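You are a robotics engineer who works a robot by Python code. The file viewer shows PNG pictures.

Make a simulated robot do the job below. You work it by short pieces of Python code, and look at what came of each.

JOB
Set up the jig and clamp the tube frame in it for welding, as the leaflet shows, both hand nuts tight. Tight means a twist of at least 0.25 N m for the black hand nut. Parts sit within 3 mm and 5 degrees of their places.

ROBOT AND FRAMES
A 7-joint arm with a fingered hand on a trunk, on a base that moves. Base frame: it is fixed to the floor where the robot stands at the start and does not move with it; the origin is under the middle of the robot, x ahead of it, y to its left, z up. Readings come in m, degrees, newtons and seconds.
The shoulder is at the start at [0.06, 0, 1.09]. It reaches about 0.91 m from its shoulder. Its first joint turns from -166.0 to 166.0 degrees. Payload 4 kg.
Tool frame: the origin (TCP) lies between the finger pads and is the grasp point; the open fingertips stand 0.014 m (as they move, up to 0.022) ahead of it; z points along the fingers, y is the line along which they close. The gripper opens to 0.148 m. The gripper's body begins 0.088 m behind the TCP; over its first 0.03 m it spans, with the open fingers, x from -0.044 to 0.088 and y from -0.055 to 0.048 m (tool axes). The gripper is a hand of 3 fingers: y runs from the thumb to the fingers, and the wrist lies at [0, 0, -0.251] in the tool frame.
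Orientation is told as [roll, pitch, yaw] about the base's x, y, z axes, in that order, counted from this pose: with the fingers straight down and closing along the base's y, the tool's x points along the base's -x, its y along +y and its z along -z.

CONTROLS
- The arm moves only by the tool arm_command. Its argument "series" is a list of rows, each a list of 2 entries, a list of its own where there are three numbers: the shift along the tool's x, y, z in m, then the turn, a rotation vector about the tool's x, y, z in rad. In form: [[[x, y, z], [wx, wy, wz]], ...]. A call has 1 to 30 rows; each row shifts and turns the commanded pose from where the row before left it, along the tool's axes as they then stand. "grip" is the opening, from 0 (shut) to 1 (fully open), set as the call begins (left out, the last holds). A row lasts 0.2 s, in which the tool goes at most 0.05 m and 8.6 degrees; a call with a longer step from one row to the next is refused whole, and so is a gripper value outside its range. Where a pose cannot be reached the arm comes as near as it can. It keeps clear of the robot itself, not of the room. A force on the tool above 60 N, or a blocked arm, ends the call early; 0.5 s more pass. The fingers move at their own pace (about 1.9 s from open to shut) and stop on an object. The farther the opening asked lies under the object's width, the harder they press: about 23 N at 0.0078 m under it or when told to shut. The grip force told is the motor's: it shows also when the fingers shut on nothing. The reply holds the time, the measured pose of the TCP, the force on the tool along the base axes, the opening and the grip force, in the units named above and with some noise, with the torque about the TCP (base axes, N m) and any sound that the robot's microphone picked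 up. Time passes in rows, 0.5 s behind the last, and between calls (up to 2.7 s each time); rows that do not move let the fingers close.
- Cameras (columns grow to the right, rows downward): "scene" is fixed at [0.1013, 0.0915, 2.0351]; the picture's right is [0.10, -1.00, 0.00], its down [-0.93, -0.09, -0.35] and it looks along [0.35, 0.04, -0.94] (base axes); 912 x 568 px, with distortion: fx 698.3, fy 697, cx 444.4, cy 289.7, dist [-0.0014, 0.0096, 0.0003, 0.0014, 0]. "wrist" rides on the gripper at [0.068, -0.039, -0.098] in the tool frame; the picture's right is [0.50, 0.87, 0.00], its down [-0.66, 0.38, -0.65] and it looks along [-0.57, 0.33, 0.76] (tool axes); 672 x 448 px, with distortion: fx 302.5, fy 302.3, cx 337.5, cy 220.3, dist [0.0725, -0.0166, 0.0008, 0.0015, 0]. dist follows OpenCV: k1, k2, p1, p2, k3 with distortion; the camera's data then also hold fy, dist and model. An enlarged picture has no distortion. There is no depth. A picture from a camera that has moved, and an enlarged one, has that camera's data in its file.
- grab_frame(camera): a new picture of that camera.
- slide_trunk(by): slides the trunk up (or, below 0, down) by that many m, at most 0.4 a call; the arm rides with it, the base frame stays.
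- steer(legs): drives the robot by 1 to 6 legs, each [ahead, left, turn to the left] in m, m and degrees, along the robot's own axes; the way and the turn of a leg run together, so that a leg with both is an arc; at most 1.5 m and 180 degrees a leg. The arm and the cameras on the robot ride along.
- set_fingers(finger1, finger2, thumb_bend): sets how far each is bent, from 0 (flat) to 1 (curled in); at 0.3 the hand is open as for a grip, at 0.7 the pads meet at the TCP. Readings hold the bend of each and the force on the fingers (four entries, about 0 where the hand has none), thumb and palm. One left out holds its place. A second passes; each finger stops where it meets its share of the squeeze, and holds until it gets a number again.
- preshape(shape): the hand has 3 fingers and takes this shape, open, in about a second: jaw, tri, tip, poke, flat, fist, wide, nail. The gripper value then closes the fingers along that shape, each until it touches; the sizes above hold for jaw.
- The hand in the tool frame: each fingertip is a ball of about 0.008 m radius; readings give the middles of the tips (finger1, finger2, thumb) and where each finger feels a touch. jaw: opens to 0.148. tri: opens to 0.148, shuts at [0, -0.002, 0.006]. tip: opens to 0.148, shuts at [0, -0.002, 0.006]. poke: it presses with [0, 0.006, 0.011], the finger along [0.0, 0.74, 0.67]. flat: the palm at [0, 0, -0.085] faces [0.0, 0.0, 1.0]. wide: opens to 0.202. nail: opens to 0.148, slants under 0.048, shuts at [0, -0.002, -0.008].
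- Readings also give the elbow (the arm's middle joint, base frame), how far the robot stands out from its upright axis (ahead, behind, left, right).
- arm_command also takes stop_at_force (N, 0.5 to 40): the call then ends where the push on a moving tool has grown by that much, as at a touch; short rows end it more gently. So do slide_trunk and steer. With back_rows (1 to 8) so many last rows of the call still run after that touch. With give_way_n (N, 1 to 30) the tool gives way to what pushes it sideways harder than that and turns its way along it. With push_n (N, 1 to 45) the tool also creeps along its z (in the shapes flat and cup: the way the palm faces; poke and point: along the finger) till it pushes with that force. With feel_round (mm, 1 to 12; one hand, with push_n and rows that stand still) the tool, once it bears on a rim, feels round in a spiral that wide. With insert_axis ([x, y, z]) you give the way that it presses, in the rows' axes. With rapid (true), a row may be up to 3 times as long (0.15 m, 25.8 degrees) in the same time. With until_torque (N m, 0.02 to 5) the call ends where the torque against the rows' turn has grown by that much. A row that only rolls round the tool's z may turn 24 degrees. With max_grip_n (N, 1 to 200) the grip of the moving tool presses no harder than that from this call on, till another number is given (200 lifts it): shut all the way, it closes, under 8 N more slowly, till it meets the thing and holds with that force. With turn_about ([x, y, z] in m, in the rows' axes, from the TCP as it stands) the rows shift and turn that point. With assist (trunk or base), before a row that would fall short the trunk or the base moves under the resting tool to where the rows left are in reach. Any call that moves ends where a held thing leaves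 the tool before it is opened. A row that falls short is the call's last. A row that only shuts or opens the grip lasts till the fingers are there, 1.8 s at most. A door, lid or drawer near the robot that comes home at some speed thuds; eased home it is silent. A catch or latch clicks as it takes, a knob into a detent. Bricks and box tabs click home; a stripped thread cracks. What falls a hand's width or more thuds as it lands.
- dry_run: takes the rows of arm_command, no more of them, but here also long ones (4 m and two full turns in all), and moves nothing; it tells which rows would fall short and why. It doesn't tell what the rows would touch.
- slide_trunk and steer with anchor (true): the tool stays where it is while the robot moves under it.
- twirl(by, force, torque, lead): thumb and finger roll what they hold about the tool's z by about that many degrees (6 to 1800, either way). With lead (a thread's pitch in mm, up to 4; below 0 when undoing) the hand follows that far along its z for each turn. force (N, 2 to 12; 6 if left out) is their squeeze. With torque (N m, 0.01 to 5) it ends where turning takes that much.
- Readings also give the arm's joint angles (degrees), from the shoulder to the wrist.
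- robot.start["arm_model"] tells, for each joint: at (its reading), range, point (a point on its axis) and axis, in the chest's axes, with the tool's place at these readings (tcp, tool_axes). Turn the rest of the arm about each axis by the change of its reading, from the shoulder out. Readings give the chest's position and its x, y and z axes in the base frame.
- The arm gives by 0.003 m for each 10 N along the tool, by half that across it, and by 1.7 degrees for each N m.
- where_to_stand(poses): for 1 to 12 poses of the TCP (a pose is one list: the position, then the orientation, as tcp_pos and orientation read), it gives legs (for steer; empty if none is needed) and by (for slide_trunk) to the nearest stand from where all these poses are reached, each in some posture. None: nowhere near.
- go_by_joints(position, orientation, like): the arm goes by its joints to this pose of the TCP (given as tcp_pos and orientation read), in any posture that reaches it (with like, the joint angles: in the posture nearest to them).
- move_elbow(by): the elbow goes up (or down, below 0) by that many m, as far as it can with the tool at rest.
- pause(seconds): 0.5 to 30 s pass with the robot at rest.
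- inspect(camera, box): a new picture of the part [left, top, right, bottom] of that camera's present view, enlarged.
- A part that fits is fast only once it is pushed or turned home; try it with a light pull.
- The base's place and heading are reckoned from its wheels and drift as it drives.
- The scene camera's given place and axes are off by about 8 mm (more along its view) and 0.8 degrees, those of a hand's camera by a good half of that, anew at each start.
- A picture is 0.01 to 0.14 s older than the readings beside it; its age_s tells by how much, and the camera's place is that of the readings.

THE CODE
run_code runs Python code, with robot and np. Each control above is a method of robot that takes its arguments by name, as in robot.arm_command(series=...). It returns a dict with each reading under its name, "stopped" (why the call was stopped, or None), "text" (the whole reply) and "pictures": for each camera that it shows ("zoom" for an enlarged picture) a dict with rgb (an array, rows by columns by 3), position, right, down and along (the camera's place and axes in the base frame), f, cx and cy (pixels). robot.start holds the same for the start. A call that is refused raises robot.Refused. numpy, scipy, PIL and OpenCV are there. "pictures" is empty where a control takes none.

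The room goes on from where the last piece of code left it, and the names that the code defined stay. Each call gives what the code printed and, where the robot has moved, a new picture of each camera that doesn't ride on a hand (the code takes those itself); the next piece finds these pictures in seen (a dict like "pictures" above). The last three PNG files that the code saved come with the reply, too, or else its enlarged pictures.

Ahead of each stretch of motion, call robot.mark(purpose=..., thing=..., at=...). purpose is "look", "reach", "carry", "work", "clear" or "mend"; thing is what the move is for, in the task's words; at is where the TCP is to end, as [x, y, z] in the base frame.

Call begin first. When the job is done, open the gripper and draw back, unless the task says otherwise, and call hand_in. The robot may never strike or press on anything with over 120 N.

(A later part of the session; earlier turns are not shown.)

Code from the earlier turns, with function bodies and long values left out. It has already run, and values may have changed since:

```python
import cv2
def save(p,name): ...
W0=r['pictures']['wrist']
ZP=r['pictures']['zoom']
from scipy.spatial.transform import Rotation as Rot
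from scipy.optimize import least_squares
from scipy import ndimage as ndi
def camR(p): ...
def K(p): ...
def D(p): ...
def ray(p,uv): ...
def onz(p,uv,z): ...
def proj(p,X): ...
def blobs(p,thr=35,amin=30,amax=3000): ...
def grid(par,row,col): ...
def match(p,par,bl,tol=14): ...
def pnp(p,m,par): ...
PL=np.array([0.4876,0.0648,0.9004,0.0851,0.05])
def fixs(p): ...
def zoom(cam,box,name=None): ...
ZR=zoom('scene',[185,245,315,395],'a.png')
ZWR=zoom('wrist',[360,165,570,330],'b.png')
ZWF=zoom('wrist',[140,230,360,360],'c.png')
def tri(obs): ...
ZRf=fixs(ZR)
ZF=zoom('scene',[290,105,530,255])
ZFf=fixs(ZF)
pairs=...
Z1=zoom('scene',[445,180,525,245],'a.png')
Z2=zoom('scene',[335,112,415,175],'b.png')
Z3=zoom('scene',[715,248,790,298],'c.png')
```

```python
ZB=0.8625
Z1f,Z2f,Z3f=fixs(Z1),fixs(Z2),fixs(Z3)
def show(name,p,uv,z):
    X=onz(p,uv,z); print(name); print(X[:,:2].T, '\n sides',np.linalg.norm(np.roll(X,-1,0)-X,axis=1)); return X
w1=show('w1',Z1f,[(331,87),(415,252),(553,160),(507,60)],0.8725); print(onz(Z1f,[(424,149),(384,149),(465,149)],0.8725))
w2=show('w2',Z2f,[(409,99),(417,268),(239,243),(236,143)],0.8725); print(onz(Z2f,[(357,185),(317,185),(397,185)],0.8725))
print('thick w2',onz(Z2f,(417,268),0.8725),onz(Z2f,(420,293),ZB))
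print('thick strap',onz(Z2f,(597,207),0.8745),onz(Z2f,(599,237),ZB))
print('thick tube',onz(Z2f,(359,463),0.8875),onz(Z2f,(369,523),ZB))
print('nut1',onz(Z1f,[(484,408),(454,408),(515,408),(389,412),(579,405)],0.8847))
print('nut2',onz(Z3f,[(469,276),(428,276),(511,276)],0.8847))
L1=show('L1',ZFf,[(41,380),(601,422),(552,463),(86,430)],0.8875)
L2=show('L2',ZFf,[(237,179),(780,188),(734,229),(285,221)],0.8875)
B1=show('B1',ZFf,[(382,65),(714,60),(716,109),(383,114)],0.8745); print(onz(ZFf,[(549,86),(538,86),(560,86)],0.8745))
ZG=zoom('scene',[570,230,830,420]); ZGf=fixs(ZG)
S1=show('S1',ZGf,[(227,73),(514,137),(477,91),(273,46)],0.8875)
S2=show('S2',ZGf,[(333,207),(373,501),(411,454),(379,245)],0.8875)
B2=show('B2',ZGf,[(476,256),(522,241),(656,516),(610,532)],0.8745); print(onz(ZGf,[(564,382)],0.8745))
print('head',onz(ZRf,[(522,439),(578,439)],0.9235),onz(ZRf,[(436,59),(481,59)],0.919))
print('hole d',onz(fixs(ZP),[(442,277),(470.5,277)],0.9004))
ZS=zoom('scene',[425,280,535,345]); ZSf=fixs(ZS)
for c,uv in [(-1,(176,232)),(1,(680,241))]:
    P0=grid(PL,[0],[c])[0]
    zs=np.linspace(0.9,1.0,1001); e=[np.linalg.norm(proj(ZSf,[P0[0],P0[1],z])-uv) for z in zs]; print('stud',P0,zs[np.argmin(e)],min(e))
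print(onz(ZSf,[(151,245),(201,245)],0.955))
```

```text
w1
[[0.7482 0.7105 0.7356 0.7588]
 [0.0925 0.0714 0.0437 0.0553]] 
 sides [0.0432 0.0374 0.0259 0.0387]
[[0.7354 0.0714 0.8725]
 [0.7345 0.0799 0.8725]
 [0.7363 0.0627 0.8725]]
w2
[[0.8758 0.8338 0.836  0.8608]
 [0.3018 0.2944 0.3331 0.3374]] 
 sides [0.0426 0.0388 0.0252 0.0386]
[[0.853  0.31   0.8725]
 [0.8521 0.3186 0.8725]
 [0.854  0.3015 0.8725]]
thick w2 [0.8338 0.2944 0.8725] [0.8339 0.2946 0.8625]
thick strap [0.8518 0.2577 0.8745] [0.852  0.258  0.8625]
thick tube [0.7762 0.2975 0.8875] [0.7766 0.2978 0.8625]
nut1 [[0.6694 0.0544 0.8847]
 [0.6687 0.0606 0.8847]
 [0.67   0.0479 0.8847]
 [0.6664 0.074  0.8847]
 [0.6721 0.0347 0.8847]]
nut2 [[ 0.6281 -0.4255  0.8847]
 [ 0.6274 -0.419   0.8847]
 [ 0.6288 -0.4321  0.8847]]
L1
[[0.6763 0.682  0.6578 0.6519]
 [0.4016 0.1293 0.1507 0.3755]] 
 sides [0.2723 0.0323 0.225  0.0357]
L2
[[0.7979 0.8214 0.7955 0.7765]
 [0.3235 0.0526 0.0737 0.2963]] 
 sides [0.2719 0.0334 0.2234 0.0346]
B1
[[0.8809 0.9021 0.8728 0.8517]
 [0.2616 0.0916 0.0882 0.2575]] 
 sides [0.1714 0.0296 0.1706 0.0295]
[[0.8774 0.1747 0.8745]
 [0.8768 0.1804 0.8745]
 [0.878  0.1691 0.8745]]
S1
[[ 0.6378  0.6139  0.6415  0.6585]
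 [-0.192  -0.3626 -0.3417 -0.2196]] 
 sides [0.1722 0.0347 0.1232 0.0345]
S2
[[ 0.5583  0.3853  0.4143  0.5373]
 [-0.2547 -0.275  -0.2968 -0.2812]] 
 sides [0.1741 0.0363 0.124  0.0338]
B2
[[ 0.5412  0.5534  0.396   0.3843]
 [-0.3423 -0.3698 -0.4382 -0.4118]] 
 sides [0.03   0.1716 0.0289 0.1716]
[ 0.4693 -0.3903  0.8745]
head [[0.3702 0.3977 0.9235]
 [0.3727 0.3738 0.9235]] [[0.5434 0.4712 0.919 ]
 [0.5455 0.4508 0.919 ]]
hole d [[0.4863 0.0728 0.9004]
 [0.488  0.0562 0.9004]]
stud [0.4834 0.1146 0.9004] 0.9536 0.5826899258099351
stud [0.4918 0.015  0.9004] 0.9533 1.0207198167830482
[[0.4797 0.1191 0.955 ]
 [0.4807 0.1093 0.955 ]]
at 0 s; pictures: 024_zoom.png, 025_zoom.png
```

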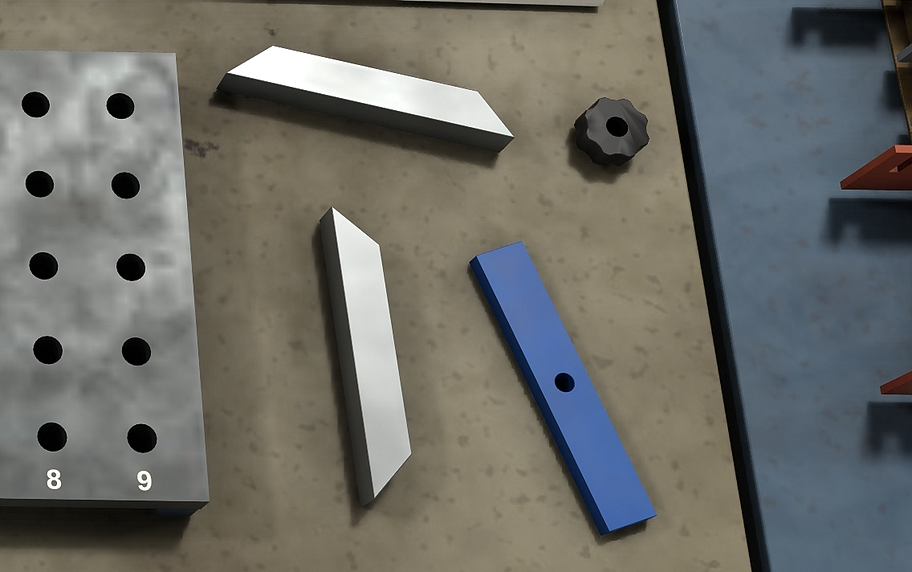

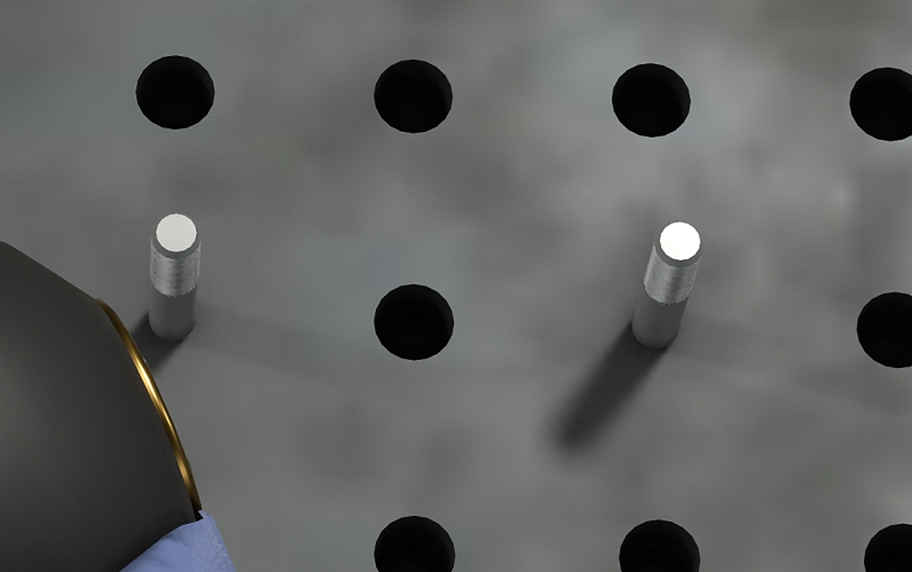

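```python
S0=fixs(robot.start['pictures']['scene'])
print('edge',onz(S0,[(147,420),(803,431),(197,103),(480,426)],ZB))
for z in [0,0.2,0.3,0.4,0.8]: print(z,onz(S0,[(363,560),(440,480),(373,530)],z)[:,:2].ravel())
print('legs',onz(S0,[(245,455),(285,455),(630,458),(675,460)],0.0))
print('leaflet',onz(S0,[(523,226),(750,232),(521,139)],ZB))
def pose(x,y,z,yaw=0): return [x,y,z,0,0,yaw]
for nm,ps in {'pins':[pose(0.36,0.507,0.91),pose(0.54,0.52,0.91),pose(0.54,0.52,0.99),pose(0.38,0.156,0.92),pose(0.6,-0.03,0.92)],
 'far':[pose(0.877,0.175,0.875,90),pose(0.852,0.316,0.875),pose(0.798,0.187,0.88,90)],
 'all':[pose(0.877,0.175,0.875,90),pose(0.852,0.316,0.875),pose(0.628,-0.4255,0.88),pose(0.38,0.156,0.92),pose(0.36,0.507,0.91)]}.items():
    print(nm,robot.where_to_stand(poses=ps))
zoom('scene',[150,380,810,568],'a.png');
```

```text
edge [[ 0.2628  0.5949  0.8625]
 [ 0.355  -0.501   0.8625]
 [ 0.8923  0.6523  0.8625]
 [ 0.3087  0.0393  0.8625]]
0 [0.0661 0.2866 0.2969 0.0992 0.1454 0.2698]
0.2 [0.0697 0.2678 0.2778 0.0988 0.1412 0.2526]
0.3 [0.0715 0.2583 0.2683 0.0985 0.1391 0.244 ]
0.4 [0.0733 0.2489 0.2587 0.0983 0.137  0.2354]
0.8 [0.0804 0.2113 0.2206 0.0975 0.1286 0.2011]
legs [[ 0.3104  0.6601  0.    ]
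 [ 0.3218  0.5467  0.    ]
 [ 0.412  -0.4365  0.    ]
 [ 0.4193 -0.5651  0.    ]]
leaflet [[ 0.6879 -0.011   0.8625]
 [ 0.7195 -0.4335  0.8625]
 [ 0.8768  0.0039  0.8625]]
pins {'stopped': None, 'text': 'legs: [[0.075, 0.225, 0.0]]\nby: 0.0', 'legs': [[0.075, 0.225, 0.0]], 'by': 0.0, 'pictures': {}}
far {'stopped': None, 'text': 'legs: [[0.3, 0.15, 0.0]]\nby: -0.2', 'legs': [[0.3, 0.15, 0.0]], 'by': -0.2, 'pictures': {}}
all {'stopped': None, 'text': 'legs: [[0.3, 0.0, 0.0]]\nby: -0.2', 'legs': [[0.3, 0.0, 0.0]], 'by': -0.2, 'pictures': {}}
at 0 s; pictures: scene, a.png
```

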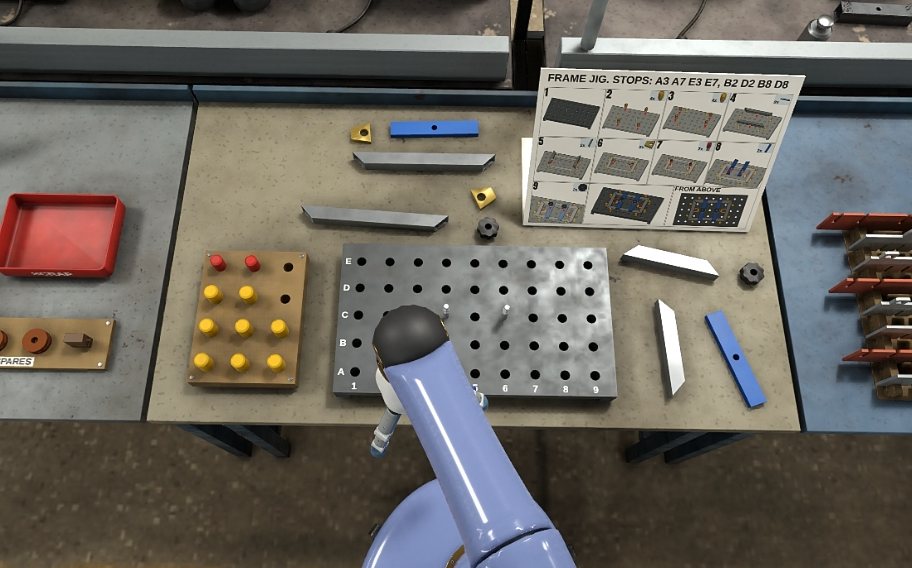

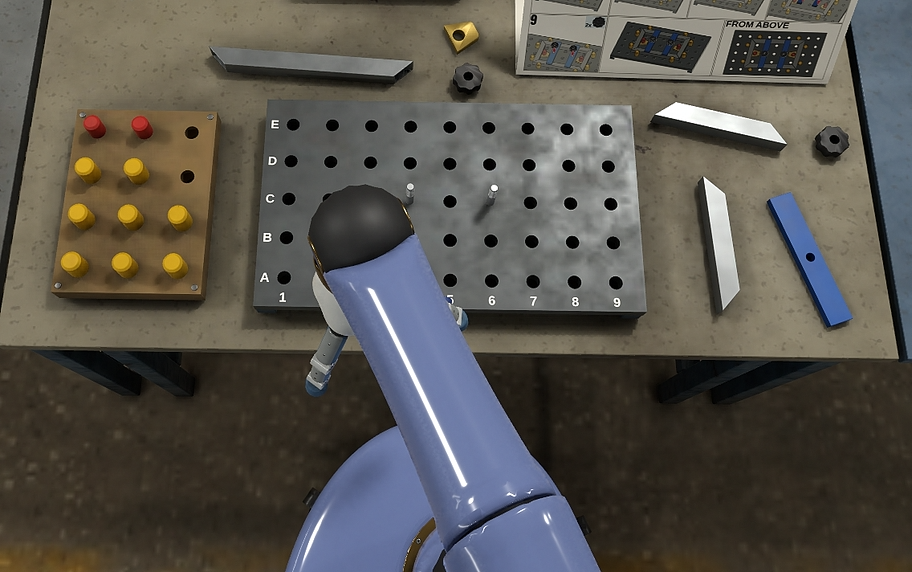

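```python
LOG=[]
def Rt(o): return Rot.from_euler('xyz',o,degrees=True).as_matrix()@np.diag([-1.,1,-1])
def Ryaw(y): return Rt([0,0,y])
ST={}
def upd(r,pr=True,full=False):
    ST.clear(); ST.update({k:v for k,v in r.items() if k!='pictures'}); LOG.append(dict(ST))
    if full: print(r['text'])
    elif pr: print('t',r['t'],'stop',r['stopped'],'pos',np.array(r['tcp_pos']),'ori',r['orientation'],'F',r['contact_force'],'T',r['ft_torque'],'w',r['gripper_width'],'gf',r['gripper_force'],'snd',r.get('sound'))
    return r
robot.mark(purpose='reach',thing='first yellow stop in the rack',at=[0.403,0.236,1.128])
r=upd(robot.steer(legs=[[0.11,0.10,0]]),full=True)
print(r['pictures'].keys())
W1=robot.grab_frame(camera='wrist')['pictures']['wrist']; save(W1,'a.png'); print({k:v for k,v in W1.items() if k!='rgb'})
```

```text
t: 1.6
tcp_pos: [0.4029, 0.2315, 1.1264]
orientation: [0.1, 0.0, -0.2]
contact_force: [-0.6, 0.6, -0.1]
ft_torque: [-0.01, 0.01, -0.02]
gripper_width: 0.1477
gripper_force: 0.1
shape: jaw
bend: [0.3, 0.3, 0.3]
finger forces: [0.0, 0.1, 0.0, 0.1, 0.0, 0.0]
fingertips: [[0.071, 0.0409, 0.0053], [-0.0711, 0.041, 0.0064], [0.0007, -0.0823, 0.0061]]
joint angles: [-30.1, -14.9, 0.1, 119.6, 0.0, 75.3, -59.8]
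elbow: [0.1238, 0.0745, 1.4266]
trunk travel left (down, up): [-0.525, 0.065]
robot x, y, heading: [0.1103, 0.0993, -0.3]
stands out: [0.377, 0.349, 0.328, 0.327]
chest position: [0.1086, 0.0979, 1.0893]
chest axes: [[1.0, -0.0036, -0.0003], [0.0036, 1.0, -0.0004], [0.0003, 0.0004, 1.0]]
dict_keys([])
{'position': array([0.335 , 0.1947, 1.2241]), 'right': array([-0.4973,  0.8676, -0.0007]), 'down': array([0.657 , 0.3772, 0.6527]), 'along': array([ 0.5666,  0.3241, -0.7576]), 'f': 302.5, 'cx': 337.5, 'cy': 220.3, 'fy': 302.3, 'dist': array([ 0.0725, -0.0166,  0.0008,  0.0015,  0.    ]), 'model': 'radial', 'age_s': 0.036}
at 2 s; pictures: scene, a.png
```

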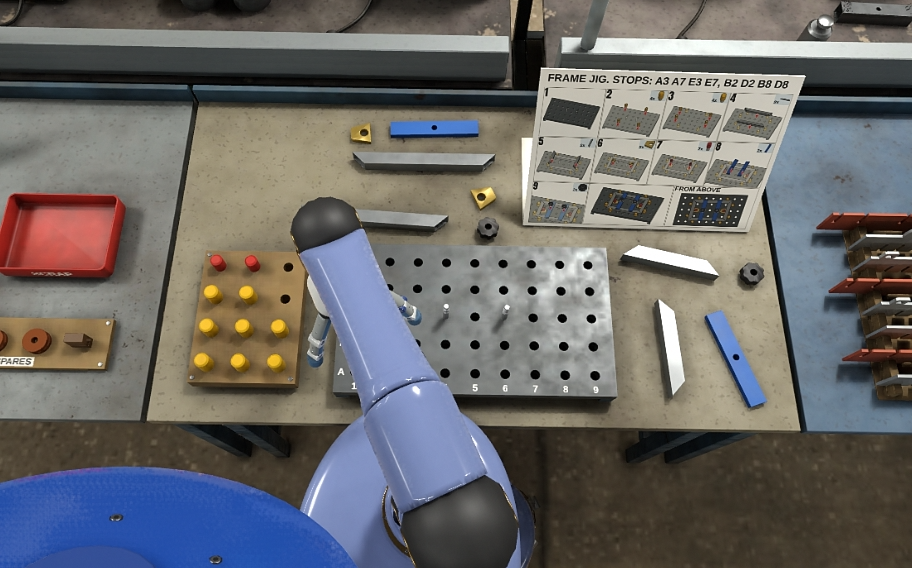

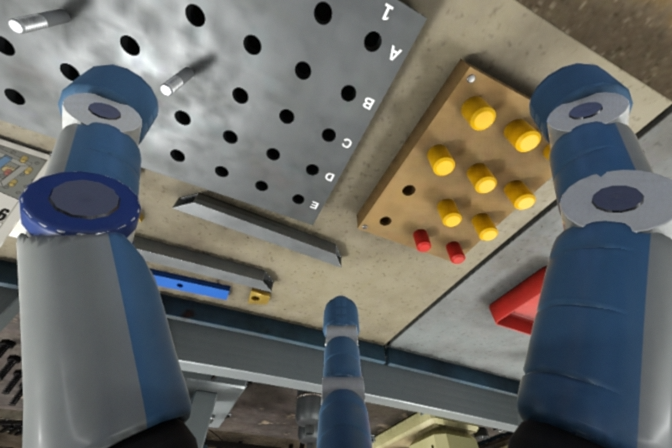

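```python
for i in range(3):
    r=robot.grab_frame(camera='wrist'); p=r['pictures']['wrist']; print(p['position'],p['along'],p['right'],p['age_s'],[k for k in r.keys()])
def fitplate(p,par,thr=50,tol=12,amin=15,amax=6000,pr=True):
    bl=blobs(p,thr,amin,amax); bl=bl[bl[:,3]>0.97]
    h,w=p['rgb'].shape[:2]; rad=np.sqrt(bl[:,2]/np.pi)*1.3
    bl=bl[(bl[:,0]>rad)&(bl[:,0]<w-rad)&(bl[:,1]>rad)&(bl[:,1]<h-rad)]
    q=np.array(par[:4])
    for t in (tol,tol/3):
        m=match(p,list(q)+[0.05],bl,t)
        res=least_squares(lambda q:(proj(p,grid(list(q)+[0.05],m[:,2],m[:,3]))-m[:,:2]).ravel(),q,loss='soft_l1'); q=res.x
    if pr: print(len(m),q,np.degrees(q[3]),np.std(res.fun))
    return np.r_[q,0.05],m
PL1,M1=fitplate(W1,PL)
print(pnp(W1,M1,PL1))
ZWR1=zoom('wrist',[350,50,570,275],'a.png')
```

```text
[0.335  0.1947 1.2241] [ 0.5666  0.3241 -0.7576] [-0.4973  0.8676 -0.0007] 0.036 ['stopped', 'text', 'taken', 'pictures']
[0.335  0.1947 1.2241] [ 0.5666  0.3241 -0.7576] [-0.4973  0.8676 -0.0007] 0.036 ['stopped', 'text', 'taken', 'pictures']
[0.335  0.1947 1.2241] [ 0.5666  0.3241 -0.7576] [-0.4973  0.8676 -0.0007] 0.036 ['stopped', 'text', 'taken', 'pictures']
20 [0.4882 0.0616 0.8995 0.0825] 4.725786900282192 0.14167852705958786
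(array([ 0.0002, -0.0012,  0.0006,  0.0033,  0.0011,  0.0005]), np.float64(0.1020871258148157))
at 2 s; pictures: a.png
```

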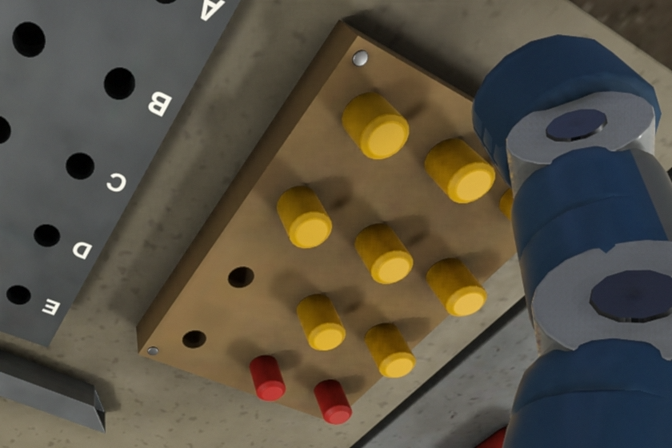

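```python
PREF=PL.copy(); PCUR=PL1.copy()
def rz(a): c,s=np.cos(a),np.sin(a); return np.array([[c,-s,0],[s,c,0],[0,0,1.]])
def ref2cur(X): return (np.array(X,float)-PREF[:3])@rz(PCUR[3]-PREF[3]).T+PCUR[:3]
def ref2loc(X): return (np.array(X,float)-PREF[:3])@rz(PREF[3])
def loc(X,P=None):
    P=PCUR if P is None else P
    return np.array(X,float)@rz(P[3]).T+P[:3]
def toloc(X,P=None):
    P=PCUR if P is None else P
    return (np.array(X,float)-P[:3])@rz(P[3])
def hole(n): return np.array([('ABCDE'.index(n[0])-2)*0.05,-(int(n[1])-5)*0.05,0.])
CMD={'p':np.array([0.4030,0.2325,1.1266]),'R':Ryaw(-0.25),'yaw':-0.25}
def curve(pts,rad):
    pts=[np.array(p,float) for p in pts]; out=[pts[0]]
    for i in range(1,len(pts)-1):
        a,b_,c=pts[i-1],pts[i],pts[i+1]; la,lc=np.linalg.norm(b_-a),np.linalg.norm(c-b_)
        rr=rad[i-1] if hasattr(rad,'__len__') else rad
        ra=min(rr,la*(0.999 if i==1 else 0.5)); rc=min(rr,lc*(0.999 if i==len(pts)-2 else 0.5))
        p0=b_+(a-b_)/max(la,1e-9)*ra; p2=b_+(c-b_)/max(lc,1e-9)*rc
        for t in np.linspace(0,1,20): out.append((1-t)**2*p0+2*t*(1-t)*b_+t*t*p2)
    out.append(pts[-1]); out=np.array(out)
    s=np.r_[0,np.cumsum(np.linalg.norm(np.diff(out,axis=0),axis=1))]
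    return out,s
def prof(N,a=0.25):
    t=(np.arange(N)+0.5)/N; v=np.minimum(1,np.minimum(t,1-t)/a+0.05); return np.cumsum(v)/v.sum()
def plan(pts,yaw=None,rad=0.04,step=0.045,yspan=(0,1),R1=None,nmin=1,a=0.25):
    P,s=curve([CMD['p']]+list(pts),rad); y0=CMD['yaw']; y1=y0 if yaw is None else yaw
    E0=Rot.from_matrix(CMD['R']@Ryaw(y0).T).as_rotvec(); E1=np.zeros(3) if R1 is None else np.array(R1)
    for N in range(nmin,120):
        u=prof(N,a); pos=np.c_[[np.interp(u*s[-1],s,P[:,k]) for k in range(3)]].T
        tt=(np.arange(N)+1)/N
        ta,tb=np.interp(yspan,np.r_[0,u],np.r_[0,tt])
        w=np.clip((tt-ta)/(tb-ta),0,1); w=np.interp(w,np.linspace(0,1,101),np.r_[0,prof(100,0.12)])
        Rs=[Rot.from_rotvec(E0+(E1-E0)*x).as_matrix()@Ryaw(y0+(y1-y0)*x) for x in w]
        rows=[]; p,R=CMD['p'],CMD['R']; ok=True
        for pn,Rn in zip(pos,Rs):
            d=R.T@(pn-p); wv=Rot.from_matrix(R.T@Rn).as_rotvec()
            if np.linalg.norm(d)>step or np.degrees(np.linalg.norm(wv))>8.4: ok=False;break
            rows.append([d.tolist(),wv.tolist()]); p,R=pn,Rn
        if ok: return rows,pos[-1],Rs[-1],y1
def sync(r=None):
    r=r or ST; CMD['p']=np.array(r['tcp_pos'],float); CMD['R']=Rt(r['orientation'])
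    y=r['orientation'][2]; CMD['yaw']=y+360*round((CMD['yaw']-y)/360)
def go(pts,yaw=None,rad=0.04,step=0.045,yspan=(0,1),R1=None,nmin=1,a=0.25,pre=0,post=0,full=False,dry=False,**kw):
    rows,p,R,y=plan(pts,yaw,rad,step,yspan,R1,nmin,a)
    z=[[0,0,0],[0,0,0]]; rows=[z]*pre+rows+[z]*post
    if dry:
        print(len(rows),robot.dry_run(series=rows[:30])['text']); return
    for i in range(0,len(rows),30):
        r=upd(robot.arm_command(series=rows[i:i+30],**kw),full=full)
        if r['stopped']: break
    CMD['p'],CMD['R'],CMD['yaw']=p,R,y
    print('  rows',len(rows),'meas-cmd mm',(np.array(r['tcp_pos'])-p)*1000)
    return r
def G(w): return float(np.clip(w/0.1477,0,1))
def wrist(name=None):
    p=robot.grab_frame(camera='wrist')['pictures']['wrist']
    if name: save(p,name)
    return p
h3=ref2loc([0.4891,0.3958,0.8925]); print(h3, ref2loc([0.5487,0.4009,0.8925]))
def rack(i,j): return np.array([h3[0]+(j-3)*0.06,h3[1]+(3-i)*0.06,h3[2]])
t=loc(rack(3,1)); print(t)
robot.mark(purpose='reach',thing='yellow stop in the rack',at=[t[0],t[1],0.915])
r=go([[t[0],t[1],1.02],[t[0],t[1],0.96]],yaw=0,rad=0.06,grip=G(0.046),full=True)
print(r['pictures'].keys())
W2=wrist('a.png'); print(W2['position'])
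```

```text
[ 0.0296  0.3297 -0.0079] [ 0.0894  0.3297 -0.0079]
[0.371  0.3827 0.8916]
t: 3.5
tcp_pos: [0.3687, 0.3829, 0.9617]
orientation: [0.1, 0.0, -0.2]
contact_force: [-0.6, -0.4, -0.1]
ft_torque: [0.02, 0.03, -0.01]
gripper_width: 0.0496
gripper_force: 0.0
shape: jaw
bend: [0.58, 0.58, 0.56]
finger forces: [0.1, 0.0, 0.1, 0.1, 0.0, 0.0]
fingertips: [[0.0275, 0.0153, 0.0062], [-0.0263, 0.0149, 0.0059], [-0.0004, -0.0342, 0.0061]]
joint angles: [-40.5, 10.6, 15.7, 124.8, -4.0, 45.1, -31.2]
elbow: [0.2361, 0.1651, 1.4126]
joints allow a turn about the tool's z of: [210.0, -200.0]
trunk travel left (down, up): [-0.525, 0.065]
robot x, y, heading: [0.1099, 0.0989, -0.3]
stands out: [0.326, 0.349, 0.344, 0.327]
chest position: [0.1076, 0.0983, 1.0897]
chest axes: [[1.0, -0.0036, -0.0001], [0.0036, 1.0, -0.0002], [0.0001, 0.0002, 1.0]]
  rows 7 meas-cmd mm [-2.287   0.2231  1.7   ]
dict_keys([])
[0.3015 0.3435 1.0592]
at 4 s; pictures: scene, a.png
```

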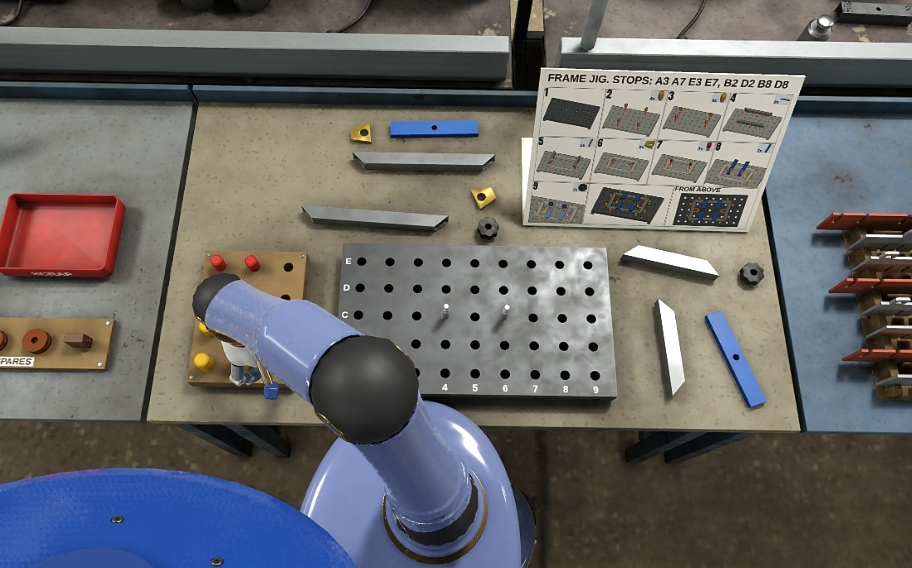

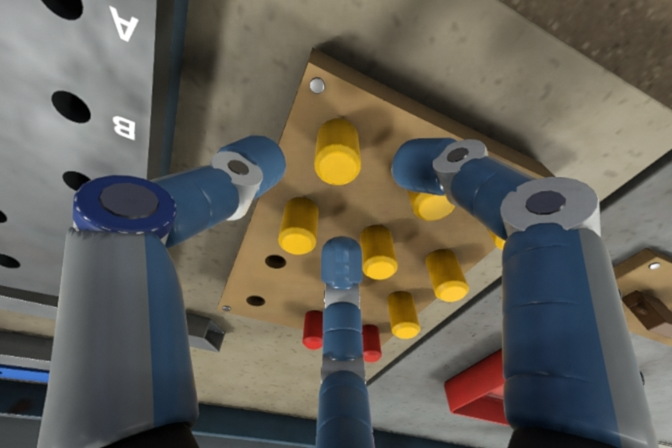

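```python
ZBD=zoom('scene',[280,370,580,568],'a.png')
for z in [0.8,0.85,0.9,0.93,0.96,1.0]:
    print(z,proj(S0,[0.168,0.101,z]),onz(S0,[(302,530),(520,520),(430,402),(384,520),(488,520)],z)[:,:2].ravel(), onz(S0,[(363,560),(440,480)],z)[:,:2].ravel())
ZW2=zoom('wrist',[215,65,485,300],'b.png')
```

```text
0.8 [434.8413 511.6605] [ 0.1168  0.3192  0.1689 -0.0432  0.3533  0.1286  0.1462  0.1848  0.1635  0.0105] [0.0804 0.2113 0.2206 0.0975]
0.85 [434.8525 509.9486] [ 0.1163  0.3101  0.1662 -0.0377  0.3432  0.1273  0.1444  0.1812  0.1611  0.0139] [0.0813 0.2066 0.2158 0.0974]
0.9 [434.8645 508.0896] [ 0.1157  0.3011  0.1635 -0.0321  0.3331  0.1259  0.1427  0.1775  0.1586  0.0173] [0.0822 0.2019 0.211  0.0972]
0.93 [434.8723 506.8954] [ 0.1153  0.2956  0.1619 -0.0287  0.327   0.1251  0.1416  0.1753  0.1571  0.0193] [0.0827 0.199  0.2082 0.0972]
0.96 [434.8805 505.6362] [ 0.115   0.2902  0.1603 -0.0254  0.3209  0.1243  0.1405  0.1732  0.1556  0.0214] [0.0833 0.1962 0.2053 0.0971]
1.0 [434.8922 503.8467] [ 0.1145  0.2829  0.1581 -0.0209  0.3128  0.1232  0.1391  0.1702  0.1537  0.0241] [0.084  0.1925 0.2015 0.097 ]
at 4 s; pictures: a.png, b.png
```

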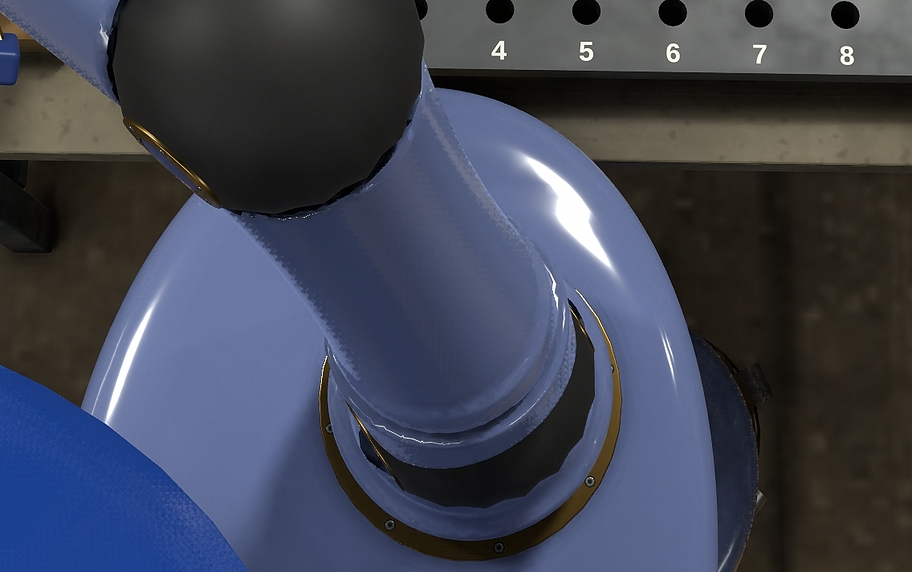

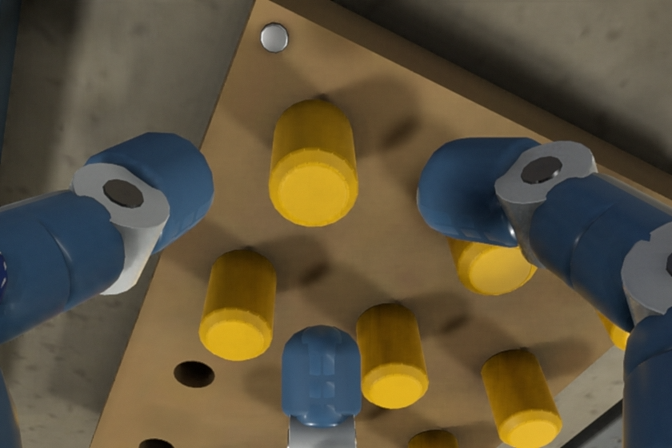

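```python
SA=robot.start['pictures']['scene']; SB=seen['scene']
def mask_blue(p):
    I=p['rgb'].astype(float); return (I[...,2]-I[...,0]>25)&(I[...,2]>90)
mA,mB=mask_blue(SA),mask_blue(SB)
def left_edge(m,v0,v1,u0,u1): 
    return np.array([(u0+np.argmax(m[v,u0:u1])-0.5,v) for v in range(v0,v1) if m[v,u0:u1].any()])
eA=left_edge(mA,484,566,350,440); eB=left_edge(mB,425,505,305,360)
eB=eB[eB[:,0]>305]
print(eA[::10],eB[::10])
for z in [0.7,0.8,0.85,0.88,0.9,0.93,1.0]:
    A=onz(S0,eA,z)[:,:2]-[-0.001,-0.001]; B=onz(S0,eB,z)[:,:2]-[0.109,0.0985+0.003]
    xs=np.linspace(max(A[:,0].min(),B[:,0].min()),min(A[:,0].max(),B[:,0].max()),5)
    ya=np.interp(xs,A[::-1,0],A[::-1,1]); yb=np.interp(xs,B[::-1,0],B[::-1,1]); print(z,xs,(ya-yb)*1000)
zoom('scene',[400,385,540,470],'a.png');
```

```text
[[424.5 484. ]
 [409.5 494. ]
 [399.5 504. ]
 [390.5 514. ]
 [383.5 524. ]
 [376.5 534. ]
 [371.5 544. ]
 [366.5 554. ]
 [362.5 564. ]] [[337.5 438. ]
 [329.5 448. ]
 [322.5 458. ]
 [317.5 468. ]
 [312.5 478. ]
 [307.5 488. ]]
0.7 [0.0713 0.0981 0.1249 0.1518 0.1786] [-18.5334 -19.864  -21.1011 -24.0575 -26.3245]
0.8 [0.0737 0.0965 0.1192 0.142  0.1647] [-7.9209 -7.7969 -8.3534 -8.6937 -9.8114]
0.85 [0.0749 0.0957 0.1164 0.1371 0.1578] [-2.0745 -1.6259 -2.0463 -2.0923 -2.5611]
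0.88 [0.0757 0.0952 0.1147 0.1342 0.1537] [1.7181 1.7575 1.6473 1.3053 1.9602]
0.9 [0.0761 0.0948 0.1135 0.1322 0.1509] [3.1423 4.54   4.0368 3.6553 5.2886]
0.93 [0.0769 0.0943 0.1118 0.1293 0.1468] [6.827  7.4788 7.4913 8.6549 8.9063]
1.0 [0.0785 0.0932 0.1078 0.1224 0.1371] [14.7524 16.0943 16.2536 18.1763 19.3613]
at 4 s; pictures: a.png
```

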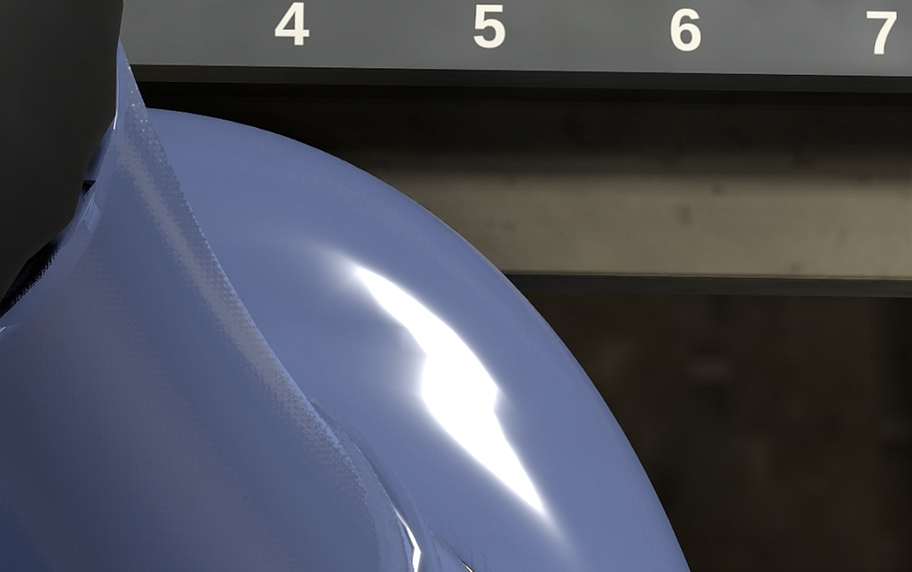

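```python
from scipy.spatial import ConvexHull
def ymask(p):
    I=cv2.GaussianBlur(p['rgb'],(0,0),0.8).astype(float); R,Gc,B=I[...,0],I[...,1],I[...,2]
    return (B<0.27*R)&(Gc>0.5*R)&(R>45)
def rmask(p):
    I=cv2.GaussianBlur(p['rgb'],(0,0),0.8).astype(float); R,Gc,B=I[...,0],I[...,1],I[...,2]
    return (Gc<0.45*R)&(R>40)
def contour_at(m,uv):
    m=ndi.binary_fill_holes(ndi.binary_opening(m,iterations=2)); l,n=ndi.label(m); k=l[int(uv[1]),int(uv[0])]
    if k==0: raise Exception('no blob')
    c,_=cv2.findContours((l==k).astype(np.uint8),cv2.RETR_EXTERNAL,cv2.CHAIN_APPROX_NONE); return max(c,key=len)[:,0,:].astype(float)
TH=np.linspace(0,2*np.pi,48,endpoint=False)
def cyl(top,prof_,tilt=(0,0),R0=np.eye(3)):
    R=R0@Rot.from_rotvec([tilt[0],tilt[1],0]).as_matrix()
    return np.vstack([np.c_[r*np.cos(TH),r*np.sin(TH),np.full(48,dz)] for r,dz in prof_])@R.T+top
def hulld(uv,pts):
    h=ConvexHull(uv); return (pts@h.equations[:,:2].T+h.equations[:,2]).max(1)
def draw(p,polys,name,pts=None):
    I=p['rgb'].copy()
    for uv in polys: cv2.polylines(I,[np.round(np.array(uv)*16).astype(np.int32)],True,(0,255,0),1,cv2.LINE_AA,4)
    if pts is not None:
        for u in np.atleast_2d(pts): cv2.circle(I,tuple(np.round(u*16).astype(int)),20,(255,0,255),-1,cv2.LINE_AA,4)
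    save(I,name)
def hull(uv): return uv[ConvexHull(uv).vertices]
c=contour_at(ymask(ZW2),(313,170))
for H in [0.030,0.032,0.034]:
    pr=[(0.010,0),(0.012,-0.002),(0.012,-H)]
    res=least_squares(lambda q:hulld(proj(ZW2,cyl(q,pr)),c)+0.5,[t[0],t[1],0.923],loss='soft_l1'); print(H,res.x,np.std(res.fun))
res=least_squares(lambda q:hulld(proj(ZW2,cyl(q[:3],[(0.010,0),(0.012,-0.002),(0.012,-q[3])])),c)+0.5,[t[0],t[1],0.923,0.03],loss='soft_l1'); print(res.x,np.std(res.fun))
draw(ZW2,[hull(proj(ZW2,cyl(res.x[:3],[(0.010,0),(0.012,-0.002),(0.012,-res.x[3])])))],'a.png',c[::6])
print('holes',onz(W2,[(275,261),(255,300)],0.8916),loc(rack(3,3)),loc(rack(3,4)))
print('plate',onz(W2,[(71,106)],0.8995),loc(hole('B1')))
print(robot.dry_run(series=[[(CMD['R'].T@(loc(hole('A3'))+[0,0,0.02]-CMD['p'])).tolist(),[0,0,0]]])['text'])
```

```text
0.03 [0.3706 0.3825 0.9259] 1.080071198083059
0.032 [0.3717 0.3831 0.9242] 0.6240234695442425
0.034 [0.3728 0.3837 0.9225] 0.3969622555578936
[0.3727 0.3837 0.9226 0.0339] 0.39620935219700243
holes [[0.4917 0.3924 0.8916]
 [0.5517 0.3971 0.8916]] [0.4906 0.3926 0.8916] [0.5504 0.3975 0.8916]
plate [0.4223 0.2556 0.8995] [0.4219 0.2568 0.8995]
would fall short: row 1 (row 1: joint 4 at its end (1 is at the shoulder); short by 0.064 m and 0.0 degrees; the last pose is in reach with the trunk moved by -0.1 m; with assist the robot looks for a place from which the rows are in reach)
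fingertips at the last pose, as now bent (base frame): [[0.353, 0.168, 0.914], [0.407, 0.168, 0.914], [0.38, 0.118, 0.914]]
at 4 s; pictures: scene, a.png
```

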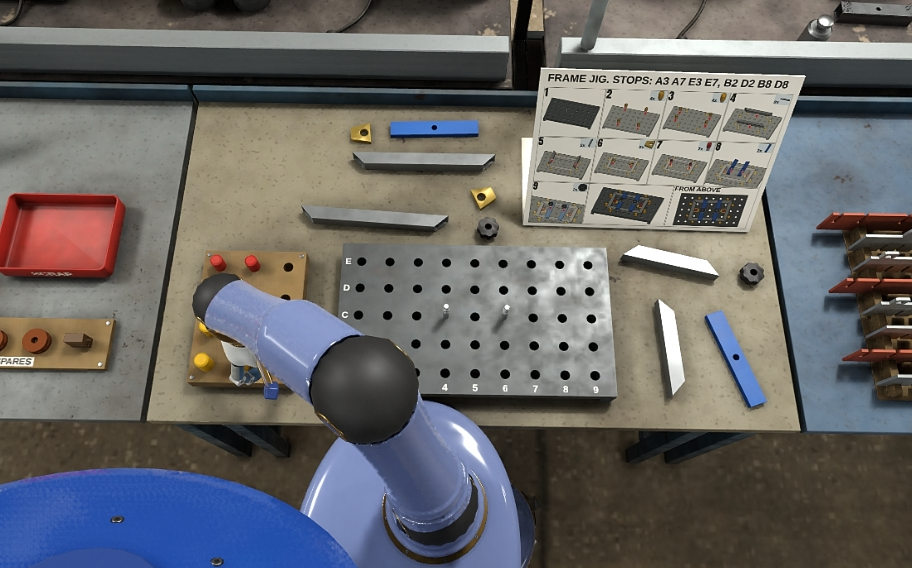

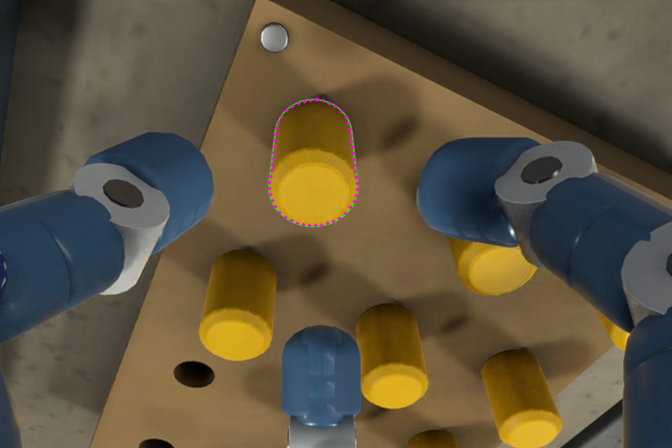

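```python
SH=np.array([0.168,0.098])
def dry(pts,yaws=None):
    rows=[];p,R=CMD['p'],CMD['R']
    for i,q in enumerate(pts):
        Rn=R if yaws is None else Ryaw(yaws[i]); q=np.array(q,float)
        rows.append([(R.T@(q-p)).tolist(),Rot.from_matrix(R.T@Rn).as_rotvec().tolist()]); p,R=q,Rn
    return robot.dry_run(series=rows)['text'].split('\nfingertips')[0]
for z in [0.92,0.96]:
  for rr in [0.23,0.25,0.27,0.28,0.29,0.31]:
    q=SH+rr*np.array([np.cos(0.3),np.sin(0.3)]); print(z,rr,dry([[q[0],q[1],0.98],[q[0],q[1],z]])[:230])
for z in [0.875,0.95]:
  for rr in [0.62,0.64,0.65,0.66,0.67]:
    q=SH+rr*np.array([np.cos(0.3),np.sin(0.3)]); print(z,rr,dry([[q[0],q[1],z]])[:230])
```

```text
0.92 0.23 would fall short: row 2 (row 2: joint 4 at its end (1 is at the shoulder); short by 0.036 m and 0.0 degrees; the last pose is in reach with the trunk moved by -0.05 m; with assist the robot looks for a place from which the rows ar
0.92 0.25 every row is in reach
0.92 0.27 every row is in reach
0.92 0.28 every row is in reach
0.92 0.29 every row is in reach
0.92 0.31 every row is in reach
0.96 0.23 every row is in reach
0.96 0.25 every row is in reach
0.96 0.27 every row is in reach
0.96 0.28 every row is in reach
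0.96 0.29 every row is in reach
0.96 0.31 every row is in reach
0.875 0.62 every row is in reach
0.875 0.64 every row is in reach
0.875 0.65 every row is in reach
0.875 0.66 every row is in reach
0.875 0.67 would fall short: row 1 (row 1: the arm is stretched; short by 0.007 m and 0.0 degrees; no clear posture reaches the last pose from here; it does with the base 0.1 m ahead and 0.0 to the left; it does with the tool turned by [11.0
0.95 0.62 every row is in reach
0.95 0.64 every row is in reach
0.95 0.65 every row is in reach
0.95 0.66 would fall short: row 1 (row 1: the arm is stretched; short by 0.005 m and 0.0 degrees; the last pose is in reach with the trunk moved by 0.05 m; with assist the robot looks for a place from which the rows are in reach)
0.95 0.67 would fall short: row 1 (row 1: the arm is stretched; short by 0.017 m and 0.0 degrees; no clear posture reaches the last pose from here; it does with the base 0.1 m ahead and 0.0 to the left; it does with the tool turned by [0.0,
at 4 s; pictures: scene
```

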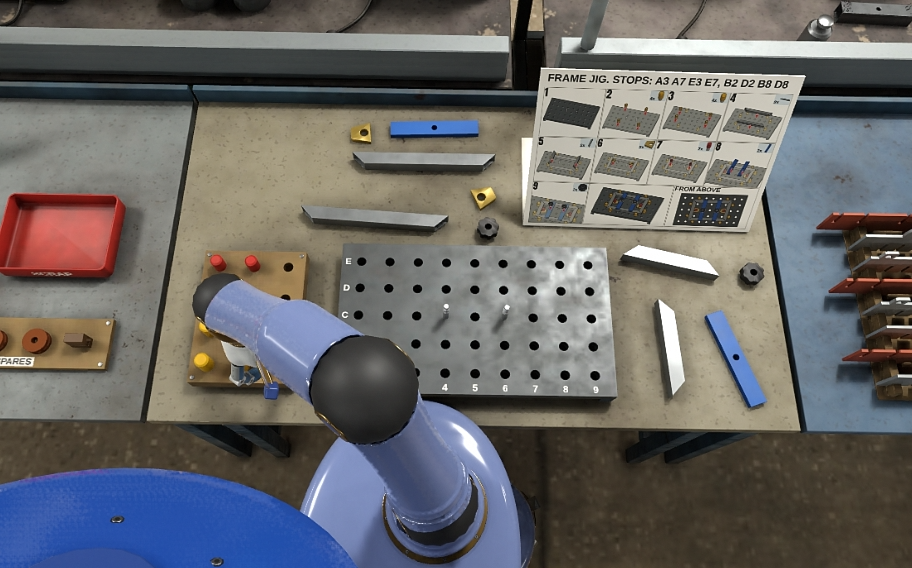

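```python
CAMP=np.array([0.068,-0.039,-0.098])
def toolcam(p):
    # the picture's camera, in the tool frame (nominal mount)
    a=np.array([-0.5669,0.3273,0.7560]); a/=np.linalg.norm(a); r_=np.array([0.5,np.sqrt(3)/2,0]); r_-=a*(a@r_); r_/=np.linalg.norm(r_)
    pp=dict(p); pp['position']=CAMP.copy(); pp['along']=a; pp['right']=r_; pp['down']=np.cross(a,r_); return pp
def ballpts(c,r=0.008):
    ph=np.linspace(0,np.pi,20)[:,None]; return c+r*np.c_[(np.sin(ph)*np.cos(TH)).ravel(),(np.sin(ph)*np.sin(TH)).ravel(),(np.cos(ph)*np.ones(48)).ravel()]
tc=toolcam(ZW2)
print(Rt(ST['orientation']).T@camR(W2), Rt(ST['orientation']).T@(W2['position']-np.array(ST['tcp_pos'])))
draw(ZW2,[hull(proj(tc,ballpts(np.array(c)))) for c in ST['fingertips']],'a.png',proj(tc,[[0,0,z] for z in [0,0.006,0.02,0.038,0.07]]))
Z=zoom('wrist',[200,120,500,320]); 
tc=toolcam(W0); draw(W0,[hull(proj(tc,ballpts(np.array(c)))) for c in robot.start['fingertips']],'b.png')
```

```text
[[ 0.5    -0.6545 -0.5671]
 [ 0.866   0.381   0.3238]
 [ 0.0042 -0.6531  0.7573]] [ 0.0671 -0.0395 -0.0976]
at 4 s; pictures: a.png, b.png
```

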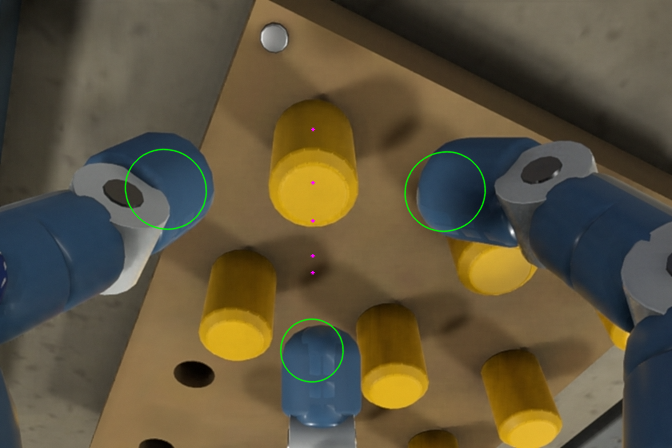

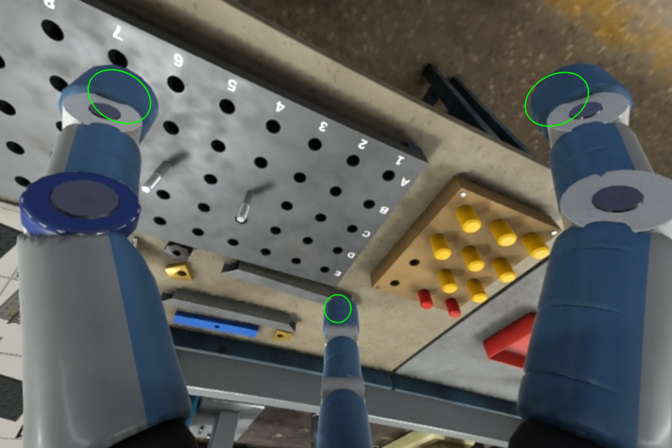

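```python
CMD['p']=np.array([0.3695,0.3827,0.9613]); CMD['R']=Ryaw(-0.15); CMD['yaw']=-0.15
robot.mark(purpose='reach',thing='yellow stop in the rack',at=[0.3728,0.3815,0.917])
r=go([[0.3728,0.3815,0.945],[0.3728,0.3815,0.917]],yaw=0,rad=0.01,step=0.016,grip=G(0.040))
Z0=[[0,0,0],[0,0,0]]
W3=wrist()
r=upd(robot.arm_command(series=[Z0],grip=G(0.012)),full=True)
W4=wrist('a.png'); ZW4=zoom('wrist',[250,130,430,300],'b.png')
```

```text
t 4.9 stop None pos [0.3732 0.3813 0.9169] ori [0.0, 0.1, 0.3] F [0.6, -0.3, 0.1] T [0.0, 0.01, 0.01] w 0.0406 gf 0.1 snd None
  rows 4 meas-cmd mm [ 0.4 -0.2 -0.1]
t: 6.5
tcp_pos: [0.3732, 0.3815, 0.9164]
orientation: [0.0, 0.1, 0.3]
contact_force: [0.2, -0.2, 0.4]
mean force: [-0.15, -0.05, 0.22]
ft_torque: [0.01, 0.0, 0.02]
gripper_width: 0.0243
gripper_force: 16.2
shape: jaw
bend: [0.65, 0.67, 0.63]
finger forces: [13.8, 12.1, 0.0, 0.0, 13.1, 0.0]
fingertips: [[0.0155, 0.0081, 0.0039], [-0.013, 0.0076, 0.0042], [0.0004, -0.0174, 0.0039]]
touch: [[0.012, 0.0049, 0.0053], [-0.0098, 0.0069, 0.0044], [0.0003, -0.0117, 0.0043]]
joint angles: [-40.9, 16.4, 14.8, 127.1, -6.9, 37.3, -29.9]
elbow: [0.2591, 0.1884, 1.4053]
joints allow a turn about the tool's z of: [250.0, -190.0]
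trunk travel left (down, up): [-0.525, 0.065]
robot x, y, heading: [0.1099, 0.099, -0.3]
stands out: [0.321, 0.349, 0.342, 0.327]
chest position: [0.1076, 0.0984, 1.0897]
chest axes: [[1.0, -0.0036, 0.0], [0.0036, 1.0, -0.0002], [0.0, 0.0002, 1.0]]
at 7 s; pictures: scene, a.png, b.png
```

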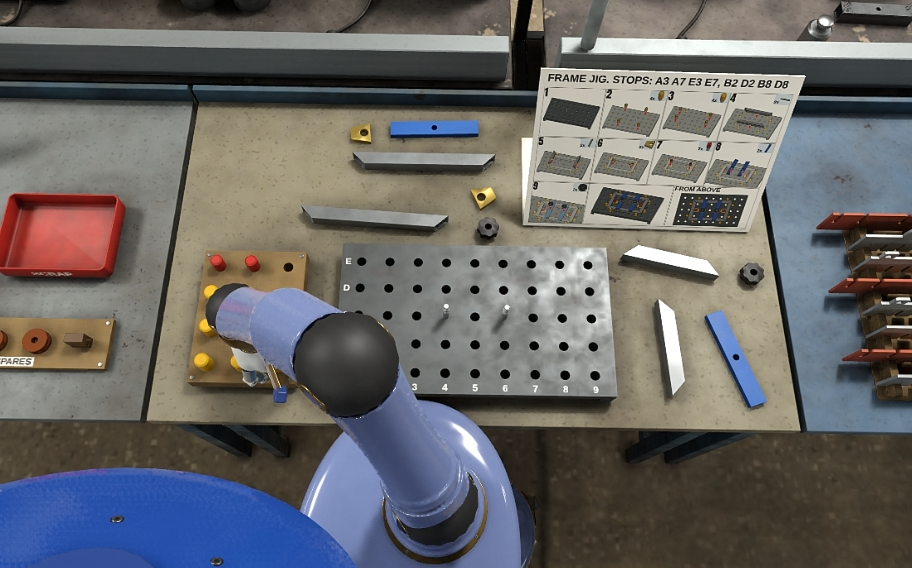

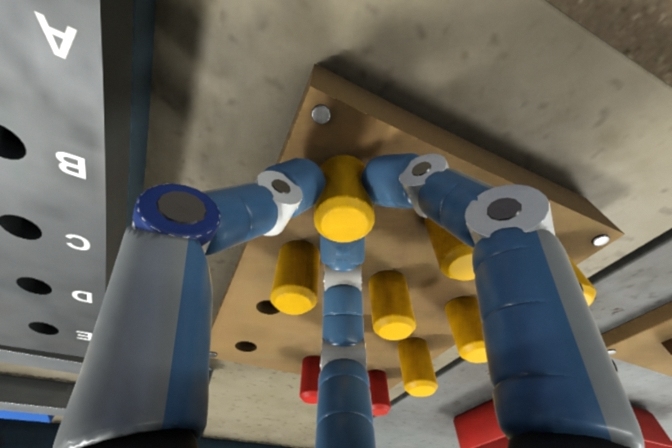

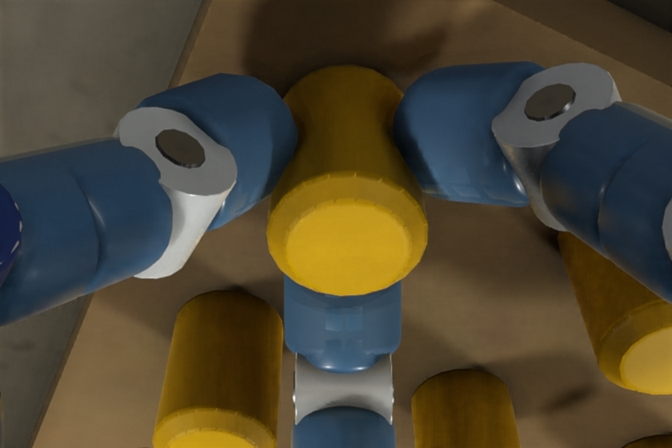

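```python
A3=loc(hole('A3'))
robot.mark(purpose='carry',thing='yellow stop to hole A3',at=[A3[0],A3[1],0.925])
p=CMD['p']
r=go([[p[0],p[1],0.99]],step=0.018,a=0.4)
W5=wrist(); ZW5=zoom('wrist',[250,95,430,265],'a.png'); print(r['fingertips'])
if not r['stopped']:
    b0=np.array(r['robot x, y, heading'])
    r=upd(robot.steer(legs=[[-0.045,0.005,0]]),full=True); sync()
```

```text
t 8.4 stop None pos [0.3728 0.3817 0.9886] ori [0.1, 0.0, 0.3] F [0.4, -0.1, -1.3] T [0.04, 0.03, -0.01] w 0.0245 gf 23.3 snd None
  rows 7 meas-cmd mm [ 0.   0.2 -1.4]
[[0.0153, 0.0076, 0.0038], [-0.013, 0.0076, 0.0042], [0.0004, -0.0174, 0.0039]]
t: 9.7
tcp_pos: [0.3316, 0.3872, 0.9889]
orientation: [0.0, 0.0, 0.3]
contact_force: [0.3, 0.0, -1.8]
ft_torque: [-0.03, -0.02, 0.02]
gripper_width: 0.0245
gripper_force: 23.3
shape: jaw
bend: [0.66, 0.67, 0.64]
finger forces: [19.0, 17.3, 0.1, 0.0, 18.4, 0.1]
fingertips: [[0.0153, 0.0076, 0.0038], [-0.013, 0.0076, 0.0042], [0.0004, -0.0174, 0.0039]]
touch: [[0.0102, 0.0056, 0.0038], [-0.0093, 0.0056, 0.0041], [0.0001, -0.0122, 0.0046]]
joint angles: [-38.9, 7.7, 16.4, 122.4, -2.8, 50.4, -33.5]
elbow: [0.1822, 0.1587, 1.4199]
trunk travel left (down, up): [-0.525, 0.065]
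robot x, y, heading: [0.0652, 0.1018, -0.2]
stands out: [0.321, 0.333, 0.342, 0.327]
chest position: [0.0649, 0.1027, 1.09]
chest axes: [[1.0, -0.0038, -0.0003], [0.0038, 1.0, -0.0002], [0.0003, 0.0002, 1.0]]
at 10 s; pictures: scene, a.png
```

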